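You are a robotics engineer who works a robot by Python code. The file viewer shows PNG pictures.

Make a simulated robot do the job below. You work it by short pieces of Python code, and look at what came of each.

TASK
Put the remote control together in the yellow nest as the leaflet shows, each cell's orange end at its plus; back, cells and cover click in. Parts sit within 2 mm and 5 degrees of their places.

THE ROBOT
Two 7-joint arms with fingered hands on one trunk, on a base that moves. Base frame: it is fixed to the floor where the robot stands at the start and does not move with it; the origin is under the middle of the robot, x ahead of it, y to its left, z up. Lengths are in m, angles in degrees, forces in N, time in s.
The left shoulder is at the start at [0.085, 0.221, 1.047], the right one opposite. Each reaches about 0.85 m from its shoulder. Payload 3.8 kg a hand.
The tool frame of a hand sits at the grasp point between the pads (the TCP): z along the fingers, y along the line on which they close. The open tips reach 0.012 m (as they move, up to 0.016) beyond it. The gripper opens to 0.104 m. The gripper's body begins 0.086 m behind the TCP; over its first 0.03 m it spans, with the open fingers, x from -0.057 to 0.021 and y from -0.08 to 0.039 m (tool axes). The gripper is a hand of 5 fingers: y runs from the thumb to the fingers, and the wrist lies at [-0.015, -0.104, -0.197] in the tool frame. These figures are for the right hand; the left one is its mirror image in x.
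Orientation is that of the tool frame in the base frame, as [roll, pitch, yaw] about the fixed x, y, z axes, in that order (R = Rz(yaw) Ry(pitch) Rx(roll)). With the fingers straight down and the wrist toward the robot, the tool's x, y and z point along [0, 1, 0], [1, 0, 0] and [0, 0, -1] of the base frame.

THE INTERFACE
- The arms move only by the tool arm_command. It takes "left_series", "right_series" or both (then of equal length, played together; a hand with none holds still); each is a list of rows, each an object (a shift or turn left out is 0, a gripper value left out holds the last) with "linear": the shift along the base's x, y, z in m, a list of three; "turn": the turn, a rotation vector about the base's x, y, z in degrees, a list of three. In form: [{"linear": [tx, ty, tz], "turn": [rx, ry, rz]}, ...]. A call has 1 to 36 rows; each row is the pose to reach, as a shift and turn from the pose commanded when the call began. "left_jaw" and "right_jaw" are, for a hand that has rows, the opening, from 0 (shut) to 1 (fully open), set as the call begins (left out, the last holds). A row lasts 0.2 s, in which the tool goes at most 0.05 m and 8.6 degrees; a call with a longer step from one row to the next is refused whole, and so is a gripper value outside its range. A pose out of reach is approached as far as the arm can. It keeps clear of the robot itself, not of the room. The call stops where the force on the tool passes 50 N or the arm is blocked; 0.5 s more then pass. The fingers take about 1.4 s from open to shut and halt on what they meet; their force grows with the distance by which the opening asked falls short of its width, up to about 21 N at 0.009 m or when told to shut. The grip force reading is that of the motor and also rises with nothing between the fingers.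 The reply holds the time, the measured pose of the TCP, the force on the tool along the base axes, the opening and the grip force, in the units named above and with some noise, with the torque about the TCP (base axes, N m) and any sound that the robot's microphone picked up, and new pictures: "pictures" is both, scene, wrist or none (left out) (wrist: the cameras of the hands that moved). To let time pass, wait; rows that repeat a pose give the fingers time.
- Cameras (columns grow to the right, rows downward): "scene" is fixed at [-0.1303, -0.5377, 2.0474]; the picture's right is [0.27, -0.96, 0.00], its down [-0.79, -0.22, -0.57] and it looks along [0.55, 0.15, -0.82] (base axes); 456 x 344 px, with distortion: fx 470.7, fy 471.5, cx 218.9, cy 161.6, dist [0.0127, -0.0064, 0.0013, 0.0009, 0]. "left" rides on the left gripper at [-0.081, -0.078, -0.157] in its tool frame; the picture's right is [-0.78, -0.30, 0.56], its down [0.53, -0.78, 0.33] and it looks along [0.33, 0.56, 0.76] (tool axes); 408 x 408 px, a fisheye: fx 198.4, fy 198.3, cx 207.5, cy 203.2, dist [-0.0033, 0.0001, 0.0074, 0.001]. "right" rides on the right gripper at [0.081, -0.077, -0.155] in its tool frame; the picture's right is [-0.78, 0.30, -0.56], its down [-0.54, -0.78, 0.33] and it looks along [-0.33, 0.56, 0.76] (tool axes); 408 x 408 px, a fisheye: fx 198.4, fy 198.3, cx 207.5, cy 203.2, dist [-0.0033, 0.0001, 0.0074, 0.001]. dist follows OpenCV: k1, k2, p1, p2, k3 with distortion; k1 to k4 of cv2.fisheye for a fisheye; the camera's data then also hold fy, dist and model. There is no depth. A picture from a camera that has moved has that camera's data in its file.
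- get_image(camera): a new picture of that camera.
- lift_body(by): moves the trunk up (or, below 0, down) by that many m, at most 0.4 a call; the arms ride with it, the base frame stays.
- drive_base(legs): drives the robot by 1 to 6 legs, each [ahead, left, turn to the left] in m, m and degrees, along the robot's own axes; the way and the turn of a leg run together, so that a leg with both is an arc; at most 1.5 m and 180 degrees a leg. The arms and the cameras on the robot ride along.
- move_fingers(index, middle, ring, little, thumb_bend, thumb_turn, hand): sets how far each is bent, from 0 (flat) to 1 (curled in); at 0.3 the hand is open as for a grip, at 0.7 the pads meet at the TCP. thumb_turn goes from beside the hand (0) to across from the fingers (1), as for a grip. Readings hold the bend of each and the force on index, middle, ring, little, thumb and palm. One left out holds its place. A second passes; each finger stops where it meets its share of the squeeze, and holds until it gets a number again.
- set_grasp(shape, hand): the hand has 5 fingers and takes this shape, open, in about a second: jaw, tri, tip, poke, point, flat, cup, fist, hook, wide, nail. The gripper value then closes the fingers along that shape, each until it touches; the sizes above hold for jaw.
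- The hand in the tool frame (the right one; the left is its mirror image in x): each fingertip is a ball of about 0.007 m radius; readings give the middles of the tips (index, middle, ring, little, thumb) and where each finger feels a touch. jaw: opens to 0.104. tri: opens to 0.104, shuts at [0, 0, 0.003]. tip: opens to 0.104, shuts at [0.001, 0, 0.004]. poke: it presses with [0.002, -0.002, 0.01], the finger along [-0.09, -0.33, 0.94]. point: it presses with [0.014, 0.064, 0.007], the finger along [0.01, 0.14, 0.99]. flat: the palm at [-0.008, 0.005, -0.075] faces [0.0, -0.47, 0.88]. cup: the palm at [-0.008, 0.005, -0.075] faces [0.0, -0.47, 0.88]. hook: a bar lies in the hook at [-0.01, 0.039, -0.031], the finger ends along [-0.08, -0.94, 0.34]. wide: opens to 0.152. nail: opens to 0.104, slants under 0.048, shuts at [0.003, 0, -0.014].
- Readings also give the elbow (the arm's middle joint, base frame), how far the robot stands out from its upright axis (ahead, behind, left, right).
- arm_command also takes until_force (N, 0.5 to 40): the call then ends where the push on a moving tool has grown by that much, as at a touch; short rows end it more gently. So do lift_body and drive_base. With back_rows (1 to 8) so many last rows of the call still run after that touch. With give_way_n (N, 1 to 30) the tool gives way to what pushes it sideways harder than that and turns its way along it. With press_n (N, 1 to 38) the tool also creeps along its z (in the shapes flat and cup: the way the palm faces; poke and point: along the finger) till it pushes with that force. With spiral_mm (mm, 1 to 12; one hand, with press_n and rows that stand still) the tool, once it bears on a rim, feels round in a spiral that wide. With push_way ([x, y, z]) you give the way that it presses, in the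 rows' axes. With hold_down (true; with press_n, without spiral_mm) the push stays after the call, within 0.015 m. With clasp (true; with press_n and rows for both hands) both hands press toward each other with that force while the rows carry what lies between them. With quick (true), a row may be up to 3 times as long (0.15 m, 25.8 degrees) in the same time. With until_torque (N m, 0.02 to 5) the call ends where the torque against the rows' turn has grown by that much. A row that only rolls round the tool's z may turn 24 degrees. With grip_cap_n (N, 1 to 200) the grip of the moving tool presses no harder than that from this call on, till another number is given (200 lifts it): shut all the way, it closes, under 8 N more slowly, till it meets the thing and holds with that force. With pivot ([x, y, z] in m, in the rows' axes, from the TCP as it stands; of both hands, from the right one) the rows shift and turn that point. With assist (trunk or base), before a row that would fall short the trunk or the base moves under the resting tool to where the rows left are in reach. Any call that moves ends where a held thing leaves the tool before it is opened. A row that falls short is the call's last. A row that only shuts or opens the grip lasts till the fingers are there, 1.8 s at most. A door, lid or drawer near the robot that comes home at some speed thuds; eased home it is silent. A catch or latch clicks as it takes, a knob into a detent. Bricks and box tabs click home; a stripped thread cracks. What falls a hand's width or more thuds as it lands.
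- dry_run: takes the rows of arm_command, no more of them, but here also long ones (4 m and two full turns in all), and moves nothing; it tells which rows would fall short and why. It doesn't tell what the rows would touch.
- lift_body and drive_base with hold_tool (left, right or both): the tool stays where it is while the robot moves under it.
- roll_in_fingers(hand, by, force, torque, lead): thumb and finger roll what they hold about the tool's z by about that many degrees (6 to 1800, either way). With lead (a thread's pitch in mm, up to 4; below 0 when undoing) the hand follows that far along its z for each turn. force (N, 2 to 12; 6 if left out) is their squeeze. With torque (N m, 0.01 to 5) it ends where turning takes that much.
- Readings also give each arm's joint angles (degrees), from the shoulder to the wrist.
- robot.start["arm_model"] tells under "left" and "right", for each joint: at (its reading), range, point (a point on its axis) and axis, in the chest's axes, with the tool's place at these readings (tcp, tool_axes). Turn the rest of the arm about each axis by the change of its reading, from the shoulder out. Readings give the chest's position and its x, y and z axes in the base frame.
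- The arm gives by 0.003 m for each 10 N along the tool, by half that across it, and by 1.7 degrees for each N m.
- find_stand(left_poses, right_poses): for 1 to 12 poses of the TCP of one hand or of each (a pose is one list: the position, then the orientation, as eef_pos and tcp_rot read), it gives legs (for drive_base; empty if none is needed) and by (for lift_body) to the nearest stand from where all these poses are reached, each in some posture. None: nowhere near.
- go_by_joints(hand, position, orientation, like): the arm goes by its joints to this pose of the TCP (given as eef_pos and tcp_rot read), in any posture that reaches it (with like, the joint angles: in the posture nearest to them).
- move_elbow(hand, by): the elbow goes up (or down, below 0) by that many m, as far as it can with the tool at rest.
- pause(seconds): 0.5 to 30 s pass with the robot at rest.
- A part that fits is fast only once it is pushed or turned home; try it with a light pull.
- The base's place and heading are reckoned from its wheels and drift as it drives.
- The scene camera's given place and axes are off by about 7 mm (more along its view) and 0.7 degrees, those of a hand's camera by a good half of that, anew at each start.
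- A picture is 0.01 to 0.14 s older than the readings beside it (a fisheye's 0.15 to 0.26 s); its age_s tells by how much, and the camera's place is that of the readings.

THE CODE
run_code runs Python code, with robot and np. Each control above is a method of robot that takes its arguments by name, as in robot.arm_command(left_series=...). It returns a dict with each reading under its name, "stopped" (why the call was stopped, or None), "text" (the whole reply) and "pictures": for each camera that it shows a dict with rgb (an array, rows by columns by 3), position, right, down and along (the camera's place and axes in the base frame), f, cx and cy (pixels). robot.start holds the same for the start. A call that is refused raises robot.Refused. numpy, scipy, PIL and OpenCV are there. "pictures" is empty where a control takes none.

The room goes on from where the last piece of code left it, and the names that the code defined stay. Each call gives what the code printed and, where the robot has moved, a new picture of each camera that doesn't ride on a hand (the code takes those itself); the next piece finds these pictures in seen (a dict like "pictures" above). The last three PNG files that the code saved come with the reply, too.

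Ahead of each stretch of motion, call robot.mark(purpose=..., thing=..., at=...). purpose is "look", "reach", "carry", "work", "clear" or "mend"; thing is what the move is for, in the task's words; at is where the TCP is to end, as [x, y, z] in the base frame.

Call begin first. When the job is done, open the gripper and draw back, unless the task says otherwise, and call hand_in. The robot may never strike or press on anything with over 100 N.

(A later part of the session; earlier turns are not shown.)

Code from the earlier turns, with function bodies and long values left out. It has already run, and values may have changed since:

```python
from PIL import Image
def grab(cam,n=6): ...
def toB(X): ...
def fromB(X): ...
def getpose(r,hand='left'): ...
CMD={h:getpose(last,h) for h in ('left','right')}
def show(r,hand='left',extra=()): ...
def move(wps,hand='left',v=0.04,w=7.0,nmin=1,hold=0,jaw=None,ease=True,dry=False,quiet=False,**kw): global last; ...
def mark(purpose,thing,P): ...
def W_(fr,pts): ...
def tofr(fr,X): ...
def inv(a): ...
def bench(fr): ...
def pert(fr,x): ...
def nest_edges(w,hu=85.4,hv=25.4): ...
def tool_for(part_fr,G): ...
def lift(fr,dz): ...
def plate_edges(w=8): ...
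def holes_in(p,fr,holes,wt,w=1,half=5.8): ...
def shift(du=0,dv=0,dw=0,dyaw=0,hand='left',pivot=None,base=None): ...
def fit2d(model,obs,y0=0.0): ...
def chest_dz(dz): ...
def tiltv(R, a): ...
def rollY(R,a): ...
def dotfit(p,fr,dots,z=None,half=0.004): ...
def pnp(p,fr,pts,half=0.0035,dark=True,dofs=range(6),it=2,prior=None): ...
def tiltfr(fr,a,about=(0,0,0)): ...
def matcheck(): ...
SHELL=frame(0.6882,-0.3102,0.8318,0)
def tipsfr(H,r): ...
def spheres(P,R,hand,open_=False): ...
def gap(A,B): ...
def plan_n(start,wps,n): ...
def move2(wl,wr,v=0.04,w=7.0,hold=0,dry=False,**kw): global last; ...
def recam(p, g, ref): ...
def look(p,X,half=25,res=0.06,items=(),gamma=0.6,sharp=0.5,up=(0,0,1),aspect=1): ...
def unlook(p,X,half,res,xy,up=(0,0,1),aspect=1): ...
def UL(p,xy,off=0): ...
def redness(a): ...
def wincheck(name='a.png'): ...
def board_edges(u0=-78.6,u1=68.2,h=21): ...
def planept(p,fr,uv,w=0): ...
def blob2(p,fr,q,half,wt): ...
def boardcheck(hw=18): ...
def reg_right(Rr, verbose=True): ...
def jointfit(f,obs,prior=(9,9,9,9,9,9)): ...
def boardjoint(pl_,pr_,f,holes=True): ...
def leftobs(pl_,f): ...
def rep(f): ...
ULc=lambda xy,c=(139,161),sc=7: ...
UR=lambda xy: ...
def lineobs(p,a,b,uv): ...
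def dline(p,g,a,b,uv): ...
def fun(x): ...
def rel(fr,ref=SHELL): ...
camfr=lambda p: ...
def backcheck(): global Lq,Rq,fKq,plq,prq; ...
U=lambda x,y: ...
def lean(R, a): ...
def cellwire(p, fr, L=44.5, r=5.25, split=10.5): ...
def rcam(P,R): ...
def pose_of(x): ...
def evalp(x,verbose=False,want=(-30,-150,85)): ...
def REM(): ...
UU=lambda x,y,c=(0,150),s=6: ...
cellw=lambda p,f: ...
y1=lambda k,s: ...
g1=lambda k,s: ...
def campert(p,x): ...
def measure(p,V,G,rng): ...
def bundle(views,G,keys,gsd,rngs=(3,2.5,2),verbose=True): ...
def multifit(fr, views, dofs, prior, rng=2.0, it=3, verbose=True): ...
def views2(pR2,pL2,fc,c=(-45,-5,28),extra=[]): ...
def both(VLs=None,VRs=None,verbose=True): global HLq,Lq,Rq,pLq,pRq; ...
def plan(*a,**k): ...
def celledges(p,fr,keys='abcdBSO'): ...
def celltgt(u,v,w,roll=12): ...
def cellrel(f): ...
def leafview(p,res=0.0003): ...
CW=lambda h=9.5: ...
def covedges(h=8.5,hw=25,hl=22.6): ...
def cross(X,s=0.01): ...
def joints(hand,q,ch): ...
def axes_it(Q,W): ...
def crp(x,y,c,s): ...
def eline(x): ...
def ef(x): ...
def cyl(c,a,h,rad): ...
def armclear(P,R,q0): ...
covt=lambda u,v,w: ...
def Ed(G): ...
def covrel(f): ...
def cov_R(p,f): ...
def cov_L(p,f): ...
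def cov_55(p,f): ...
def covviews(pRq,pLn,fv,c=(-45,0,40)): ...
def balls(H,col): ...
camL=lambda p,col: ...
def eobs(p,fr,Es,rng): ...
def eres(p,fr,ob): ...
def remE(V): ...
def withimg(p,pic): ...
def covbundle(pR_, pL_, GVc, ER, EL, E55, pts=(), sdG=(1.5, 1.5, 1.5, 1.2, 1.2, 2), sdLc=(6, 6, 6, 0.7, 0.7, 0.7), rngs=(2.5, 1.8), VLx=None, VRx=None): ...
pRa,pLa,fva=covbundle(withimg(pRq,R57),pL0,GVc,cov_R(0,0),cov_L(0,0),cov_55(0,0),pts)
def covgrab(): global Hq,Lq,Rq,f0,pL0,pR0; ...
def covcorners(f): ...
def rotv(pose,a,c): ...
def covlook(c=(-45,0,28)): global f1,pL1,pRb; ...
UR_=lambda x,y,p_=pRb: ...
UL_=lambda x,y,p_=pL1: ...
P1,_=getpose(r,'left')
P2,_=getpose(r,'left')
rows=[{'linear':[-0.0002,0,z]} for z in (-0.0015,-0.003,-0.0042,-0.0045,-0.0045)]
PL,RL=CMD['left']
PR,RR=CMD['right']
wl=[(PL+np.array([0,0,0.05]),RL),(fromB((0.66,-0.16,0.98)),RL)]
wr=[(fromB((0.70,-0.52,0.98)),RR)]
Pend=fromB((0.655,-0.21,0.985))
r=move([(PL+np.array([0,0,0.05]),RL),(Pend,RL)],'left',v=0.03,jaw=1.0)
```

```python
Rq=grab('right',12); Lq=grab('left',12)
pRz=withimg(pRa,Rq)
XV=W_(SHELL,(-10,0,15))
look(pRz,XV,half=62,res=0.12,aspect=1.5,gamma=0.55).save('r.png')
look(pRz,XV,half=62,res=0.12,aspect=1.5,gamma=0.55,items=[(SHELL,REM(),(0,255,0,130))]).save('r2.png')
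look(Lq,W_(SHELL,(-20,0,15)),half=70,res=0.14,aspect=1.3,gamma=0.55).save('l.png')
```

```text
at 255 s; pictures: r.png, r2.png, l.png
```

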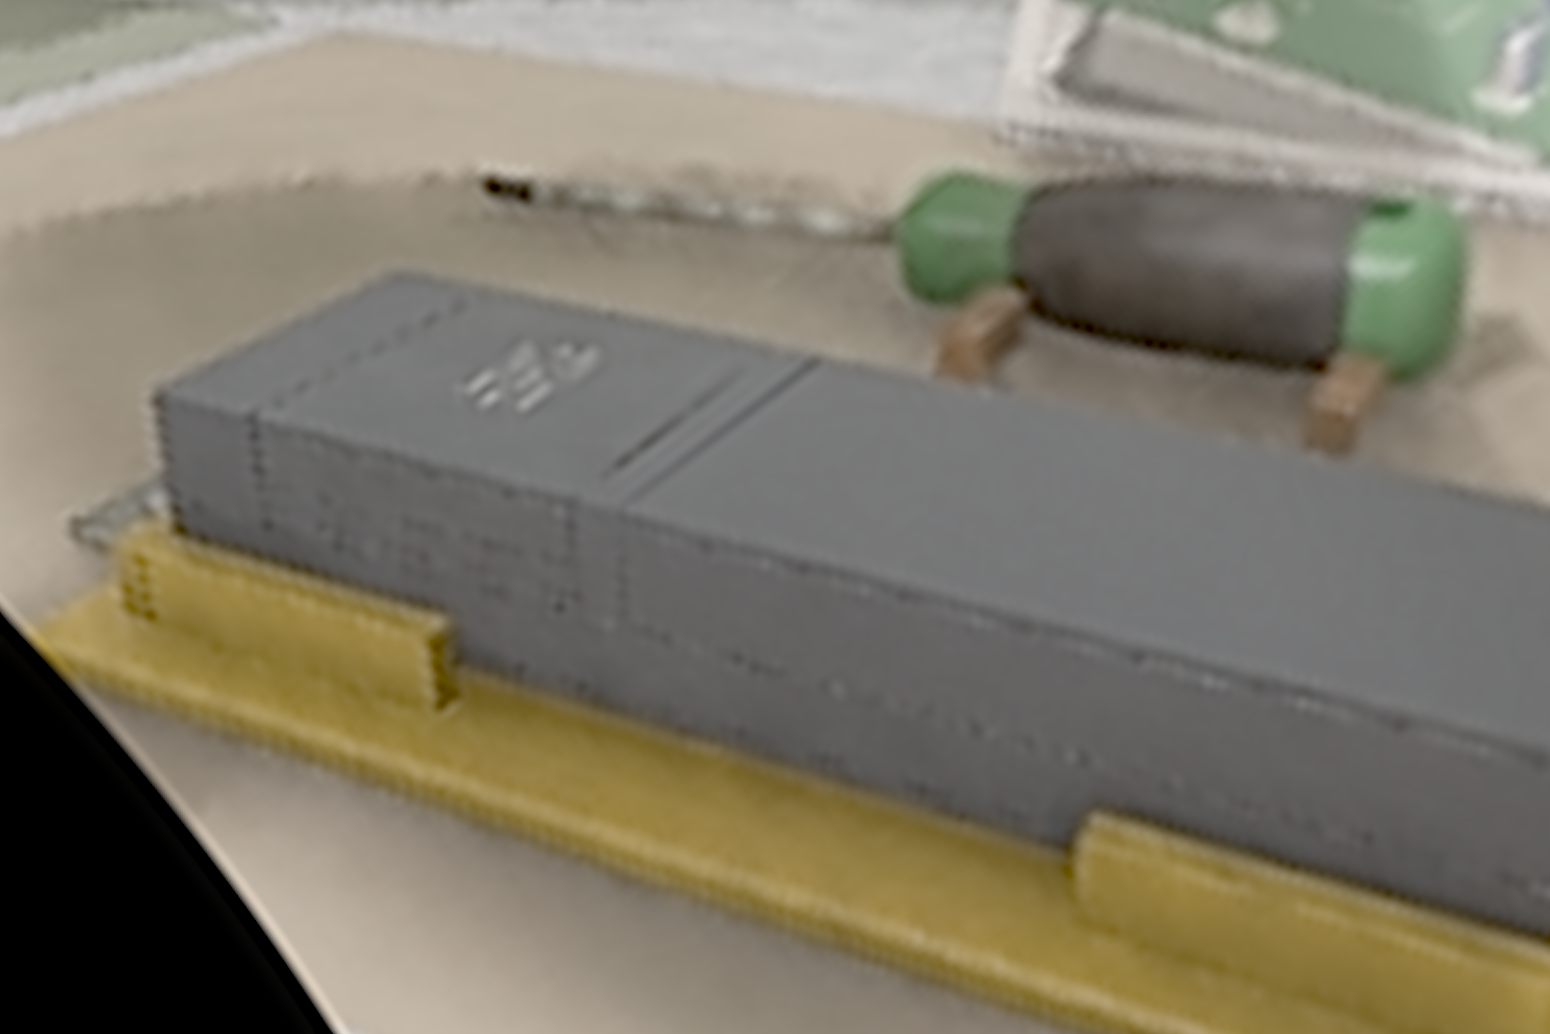

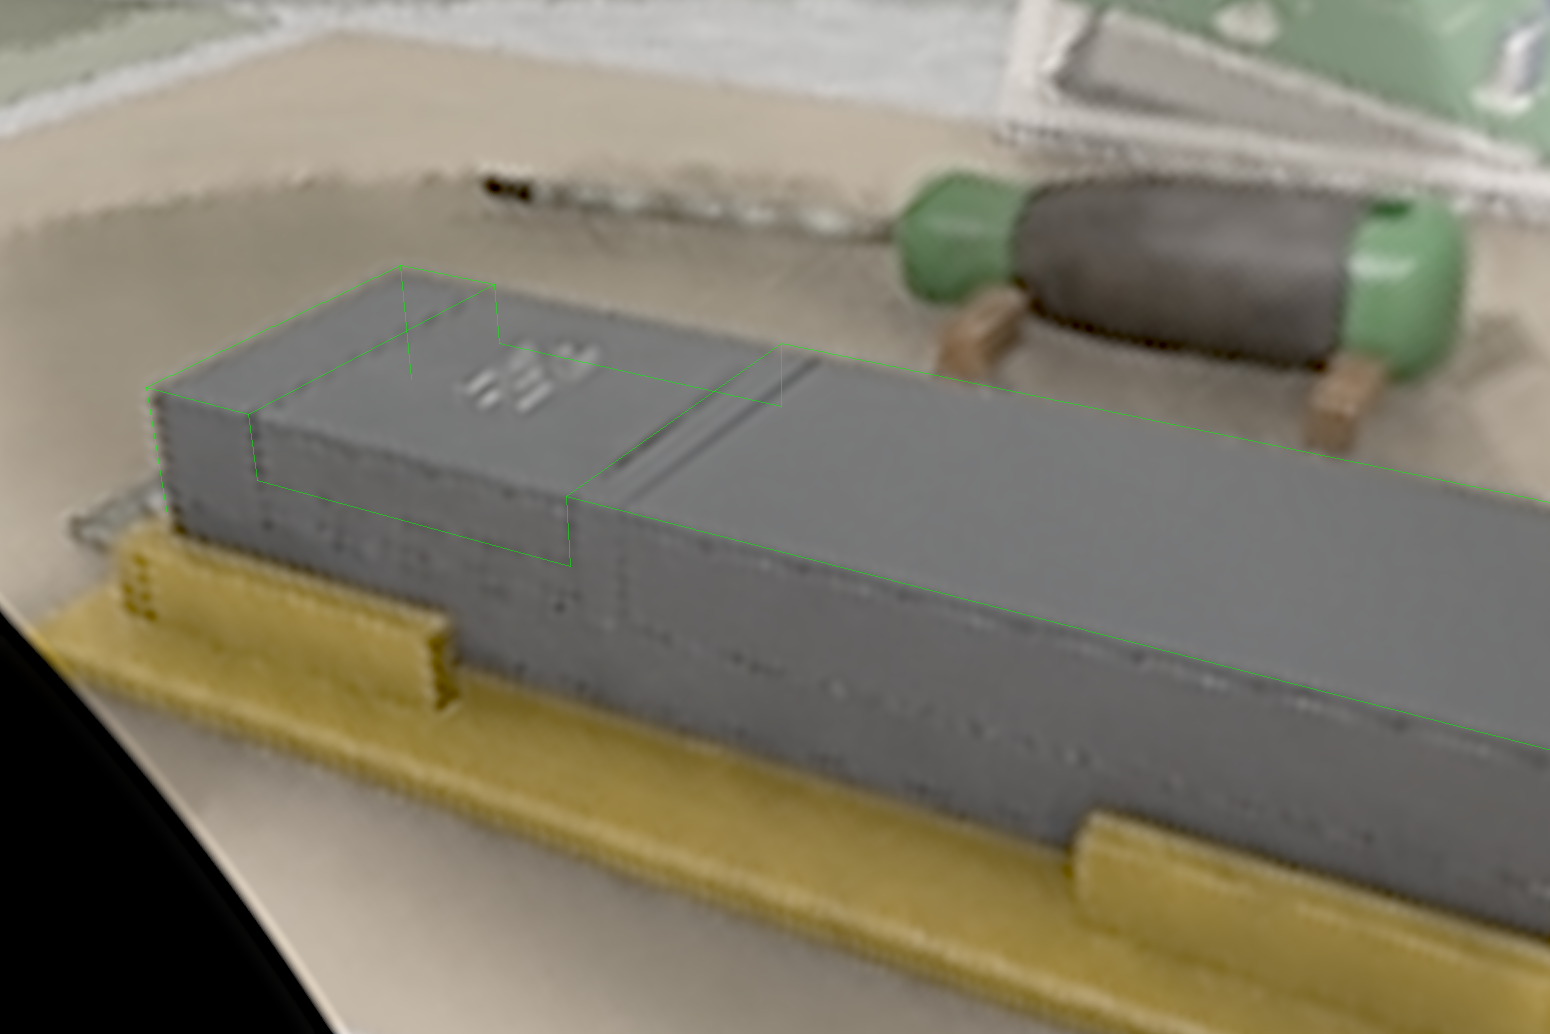

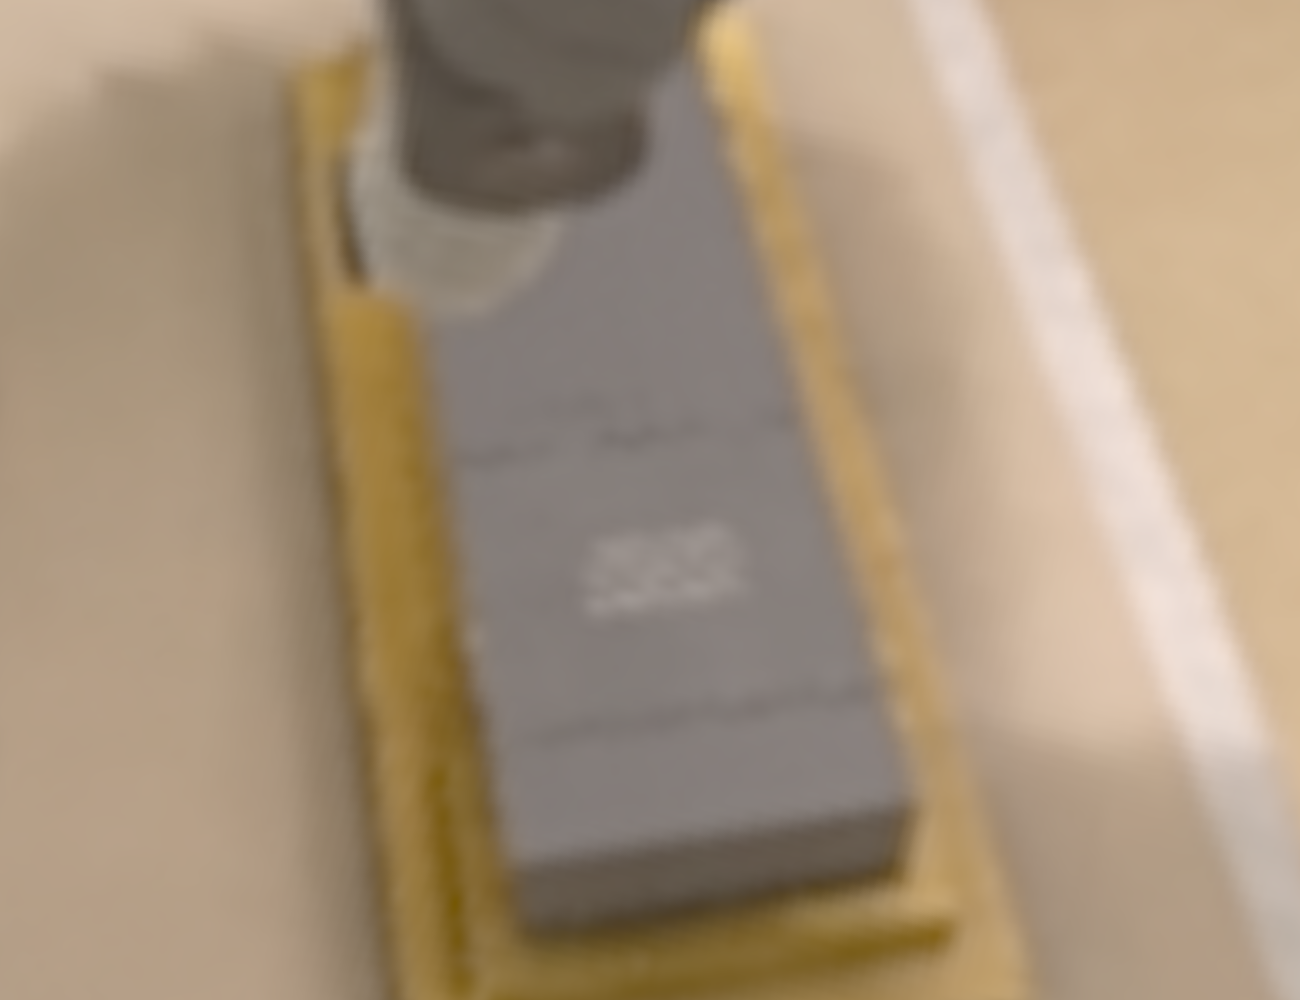

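```python
PRe=fromB((0.69,-0.52,0.99))
move([(PRe,RR)],'right',dry=True)
mark('clear','remote control',PRe)
r=move([(PRe,RR)],'right',v=0.03); show(r,'left')
S=grab('scene',8)
a=np.array(robot.start['pictures']['scene']['rgb']).astype('uint8'); b=S['rgb'].astype('uint8')
Image.fromarray(a).resize((1368,1032),Image.BICUBIC).save('s0.png'); Image.fromarray(b).resize((1368,1032),Image.BICUBIC).save('s1.png')
Rq=grab('right',6); Lq=grab('left',6)
Image.fromarray(np.hstack([Lq['rgb'],Rq['rgb']]).astype('uint8')).resize((1632,816),Image.BICUBIC).save('w.png')
```

```text
5 every row is in reach
right fingertips at the last pose, as now bent (base frame): [[0.307, -0.82, 1.031], [0.303, -0.837, 1.034], [0.296, -0.852, 1.039], [0.276, -0.86, 1.051], [0.231, -0.818, 0.941]]
t 260.9 right B [ 0.6898 -0.5186  0.9892] rol/pit/yaw [-13.6  51.   28.7] F [0.2, -0.8, 1.3] w 0.1041 gf 0.1 ff [0.0, 0.0, 0.1, 0.0, 0.1, 0.0] q [3.5, 62.8, 36.9, 124.4, 104.2, -33.7, -32.0] elb [ 0.1937 -0.5847  0.8772] stopped: None
   >> right joints allow a turn about the tool's z of: [10.0, -170.0]
t 260.9 left B [ 0.6556 -0.2114  0.9847] rol/pit/yaw [  17.9   -0.5 -176. ] F [-0.4, -0.4, 1.0] w 0.0901 gf 0.0 ff [0.1, 0.0, 0.0, 0.1, 0.0, 0.0] q [119.2, 27.8, -72.4, 89.8, 137.7, -96.5, -91.7] elb [0.6786 0.1359 1.0515] stopped: None
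   >> right joints allow a turn about the tool's z of: [10.0, -170.0]
at 273 s; pictures: scene, s0.png, s1.png, w.png
```

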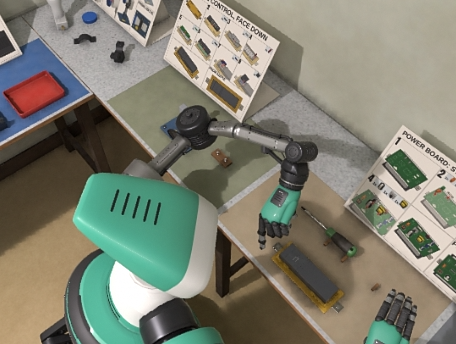

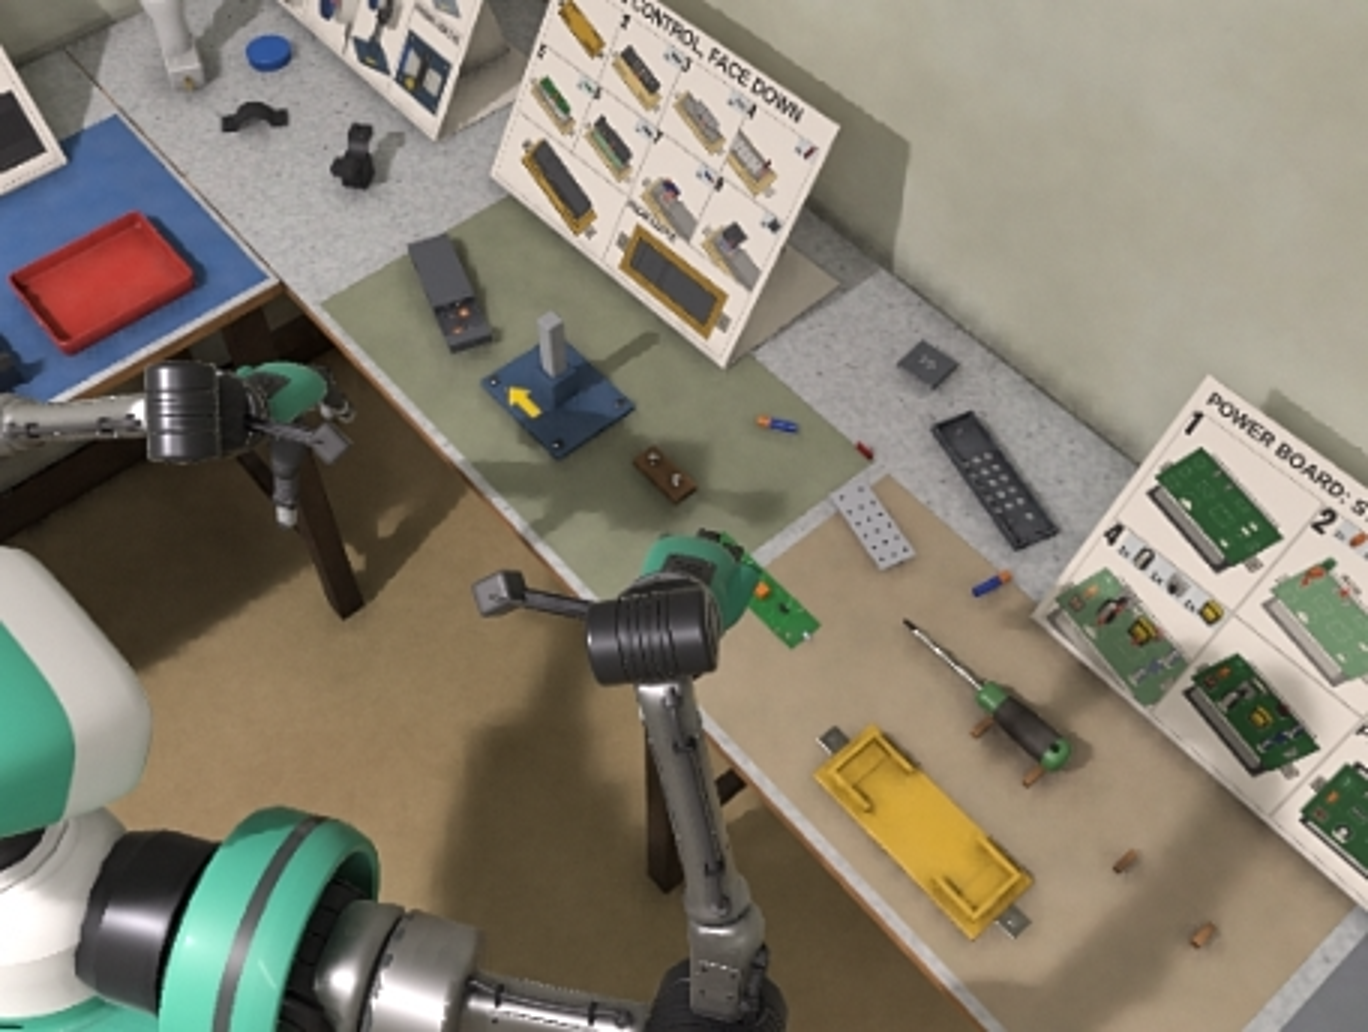

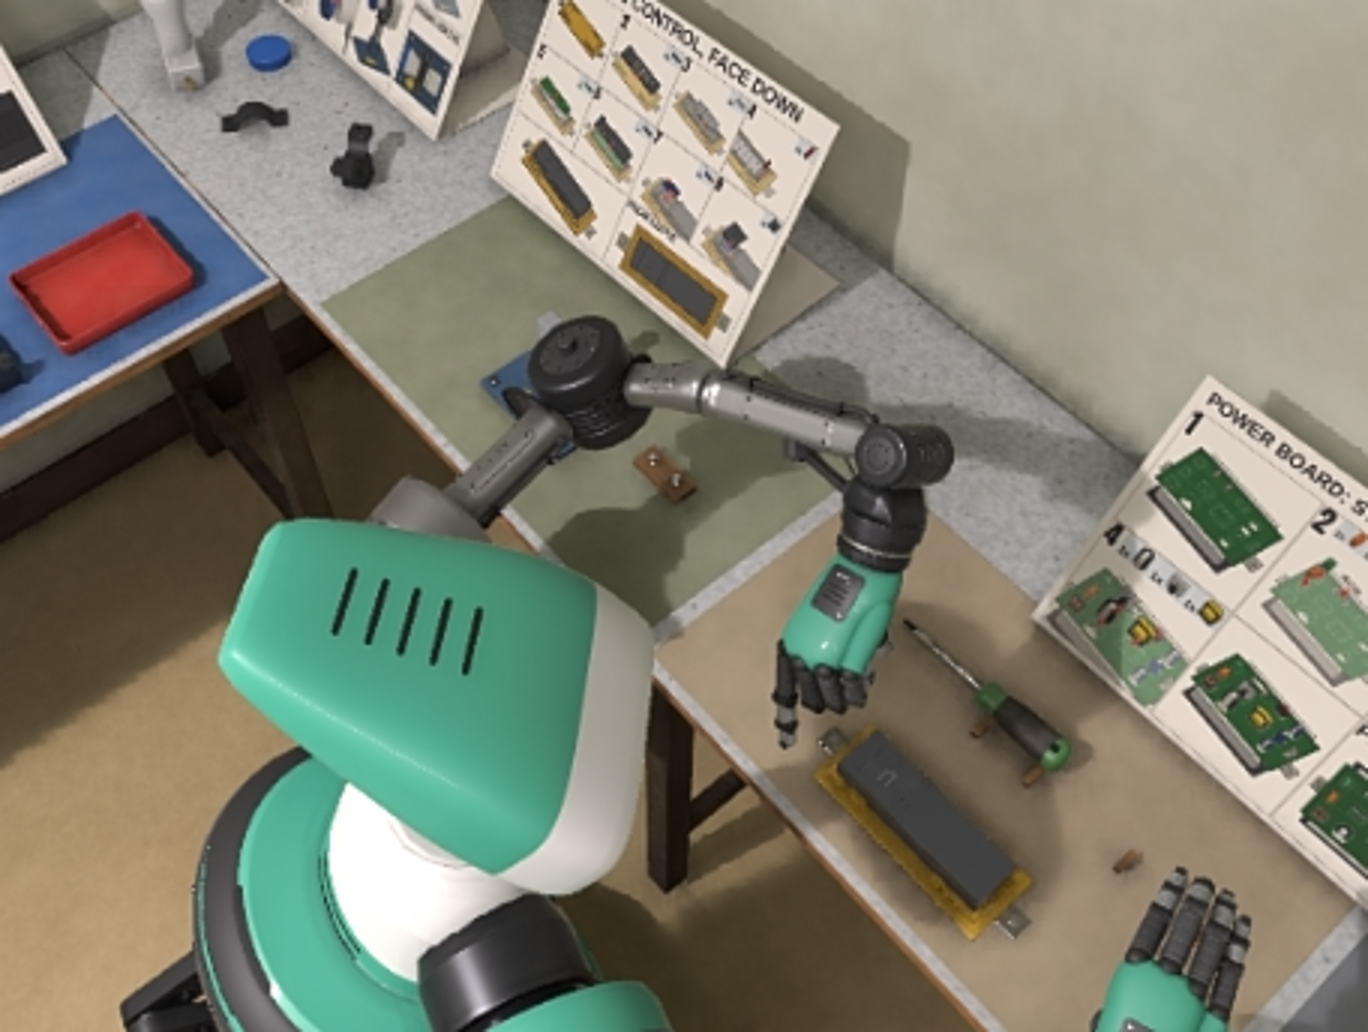

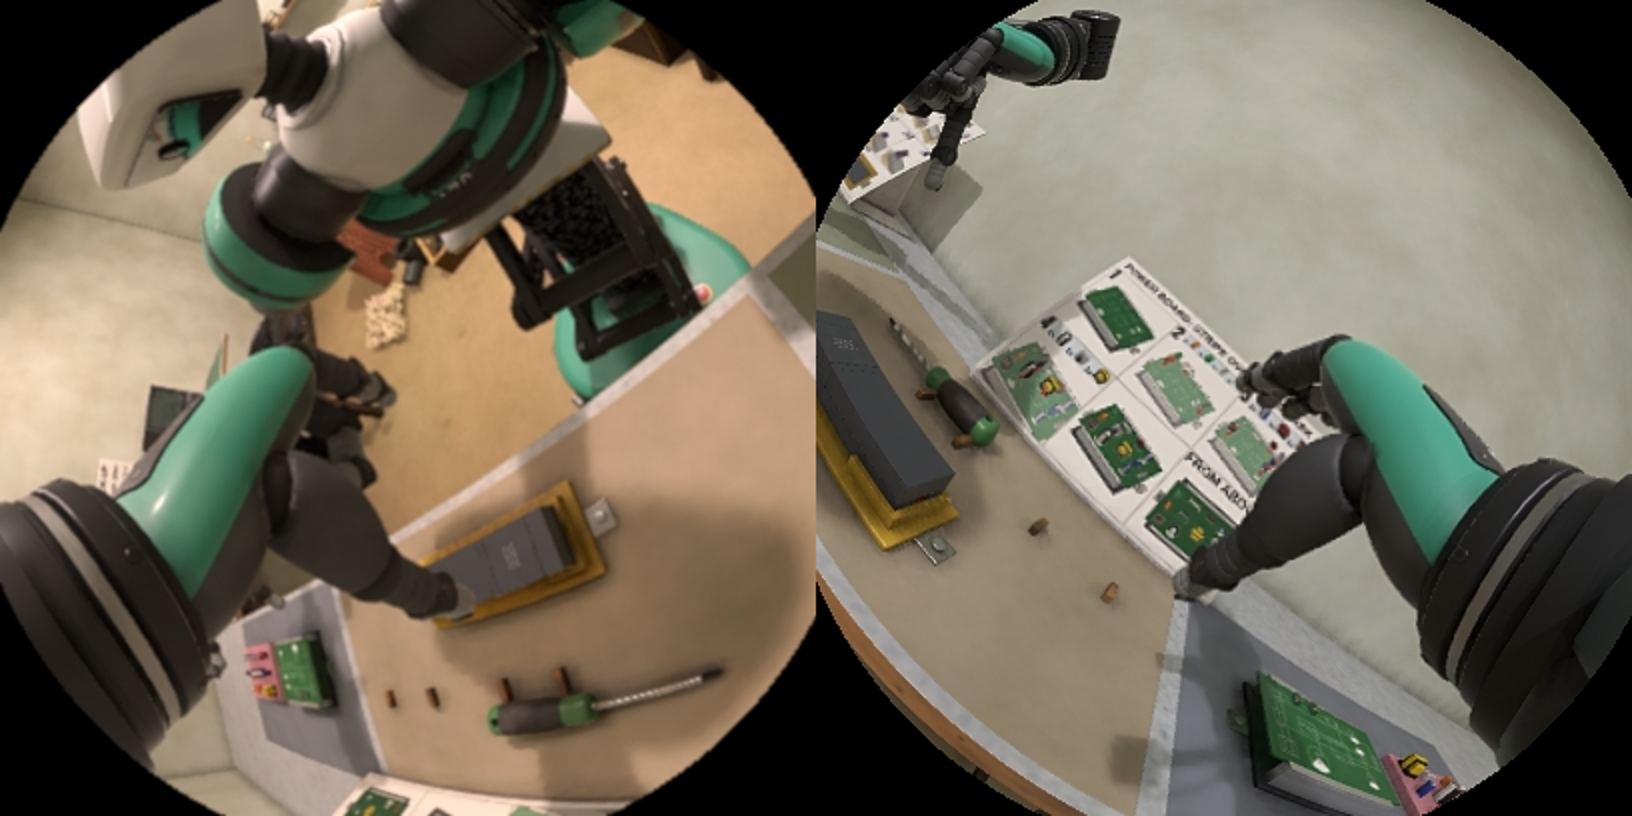

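```python
Rq=grab('right',12)
look(Rq,W_(SHELL,(60,0,12)),half=50,res=0.1,aspect=1.4,gamma=0.5).save('r.png')
```

```text
at 280 s; pictures: r.png
```

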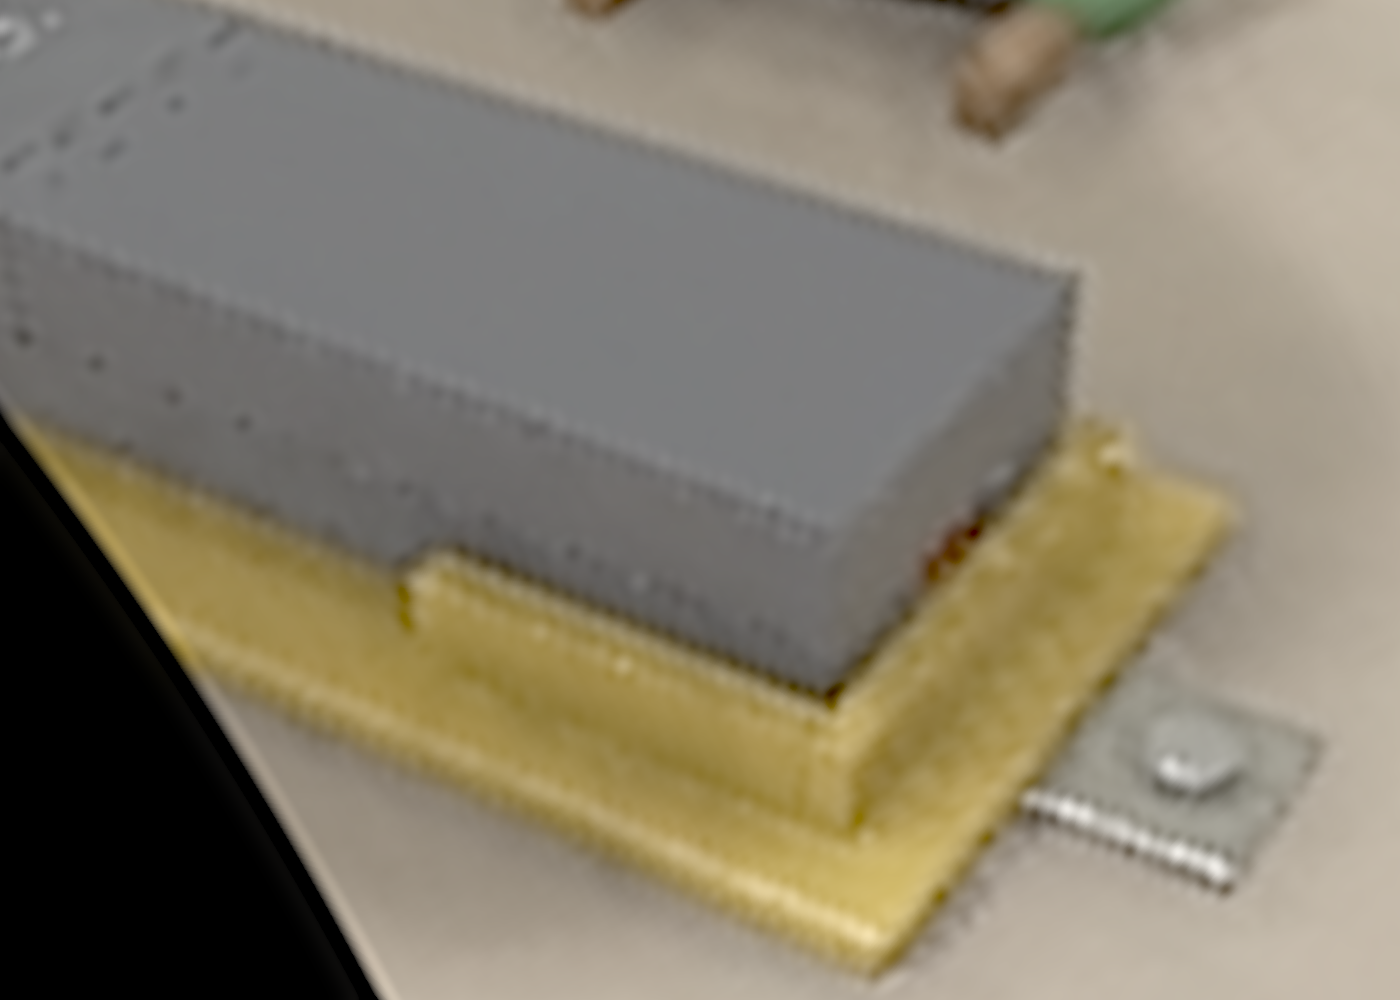

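Request:
hand_in()

```text
Handed in.
```

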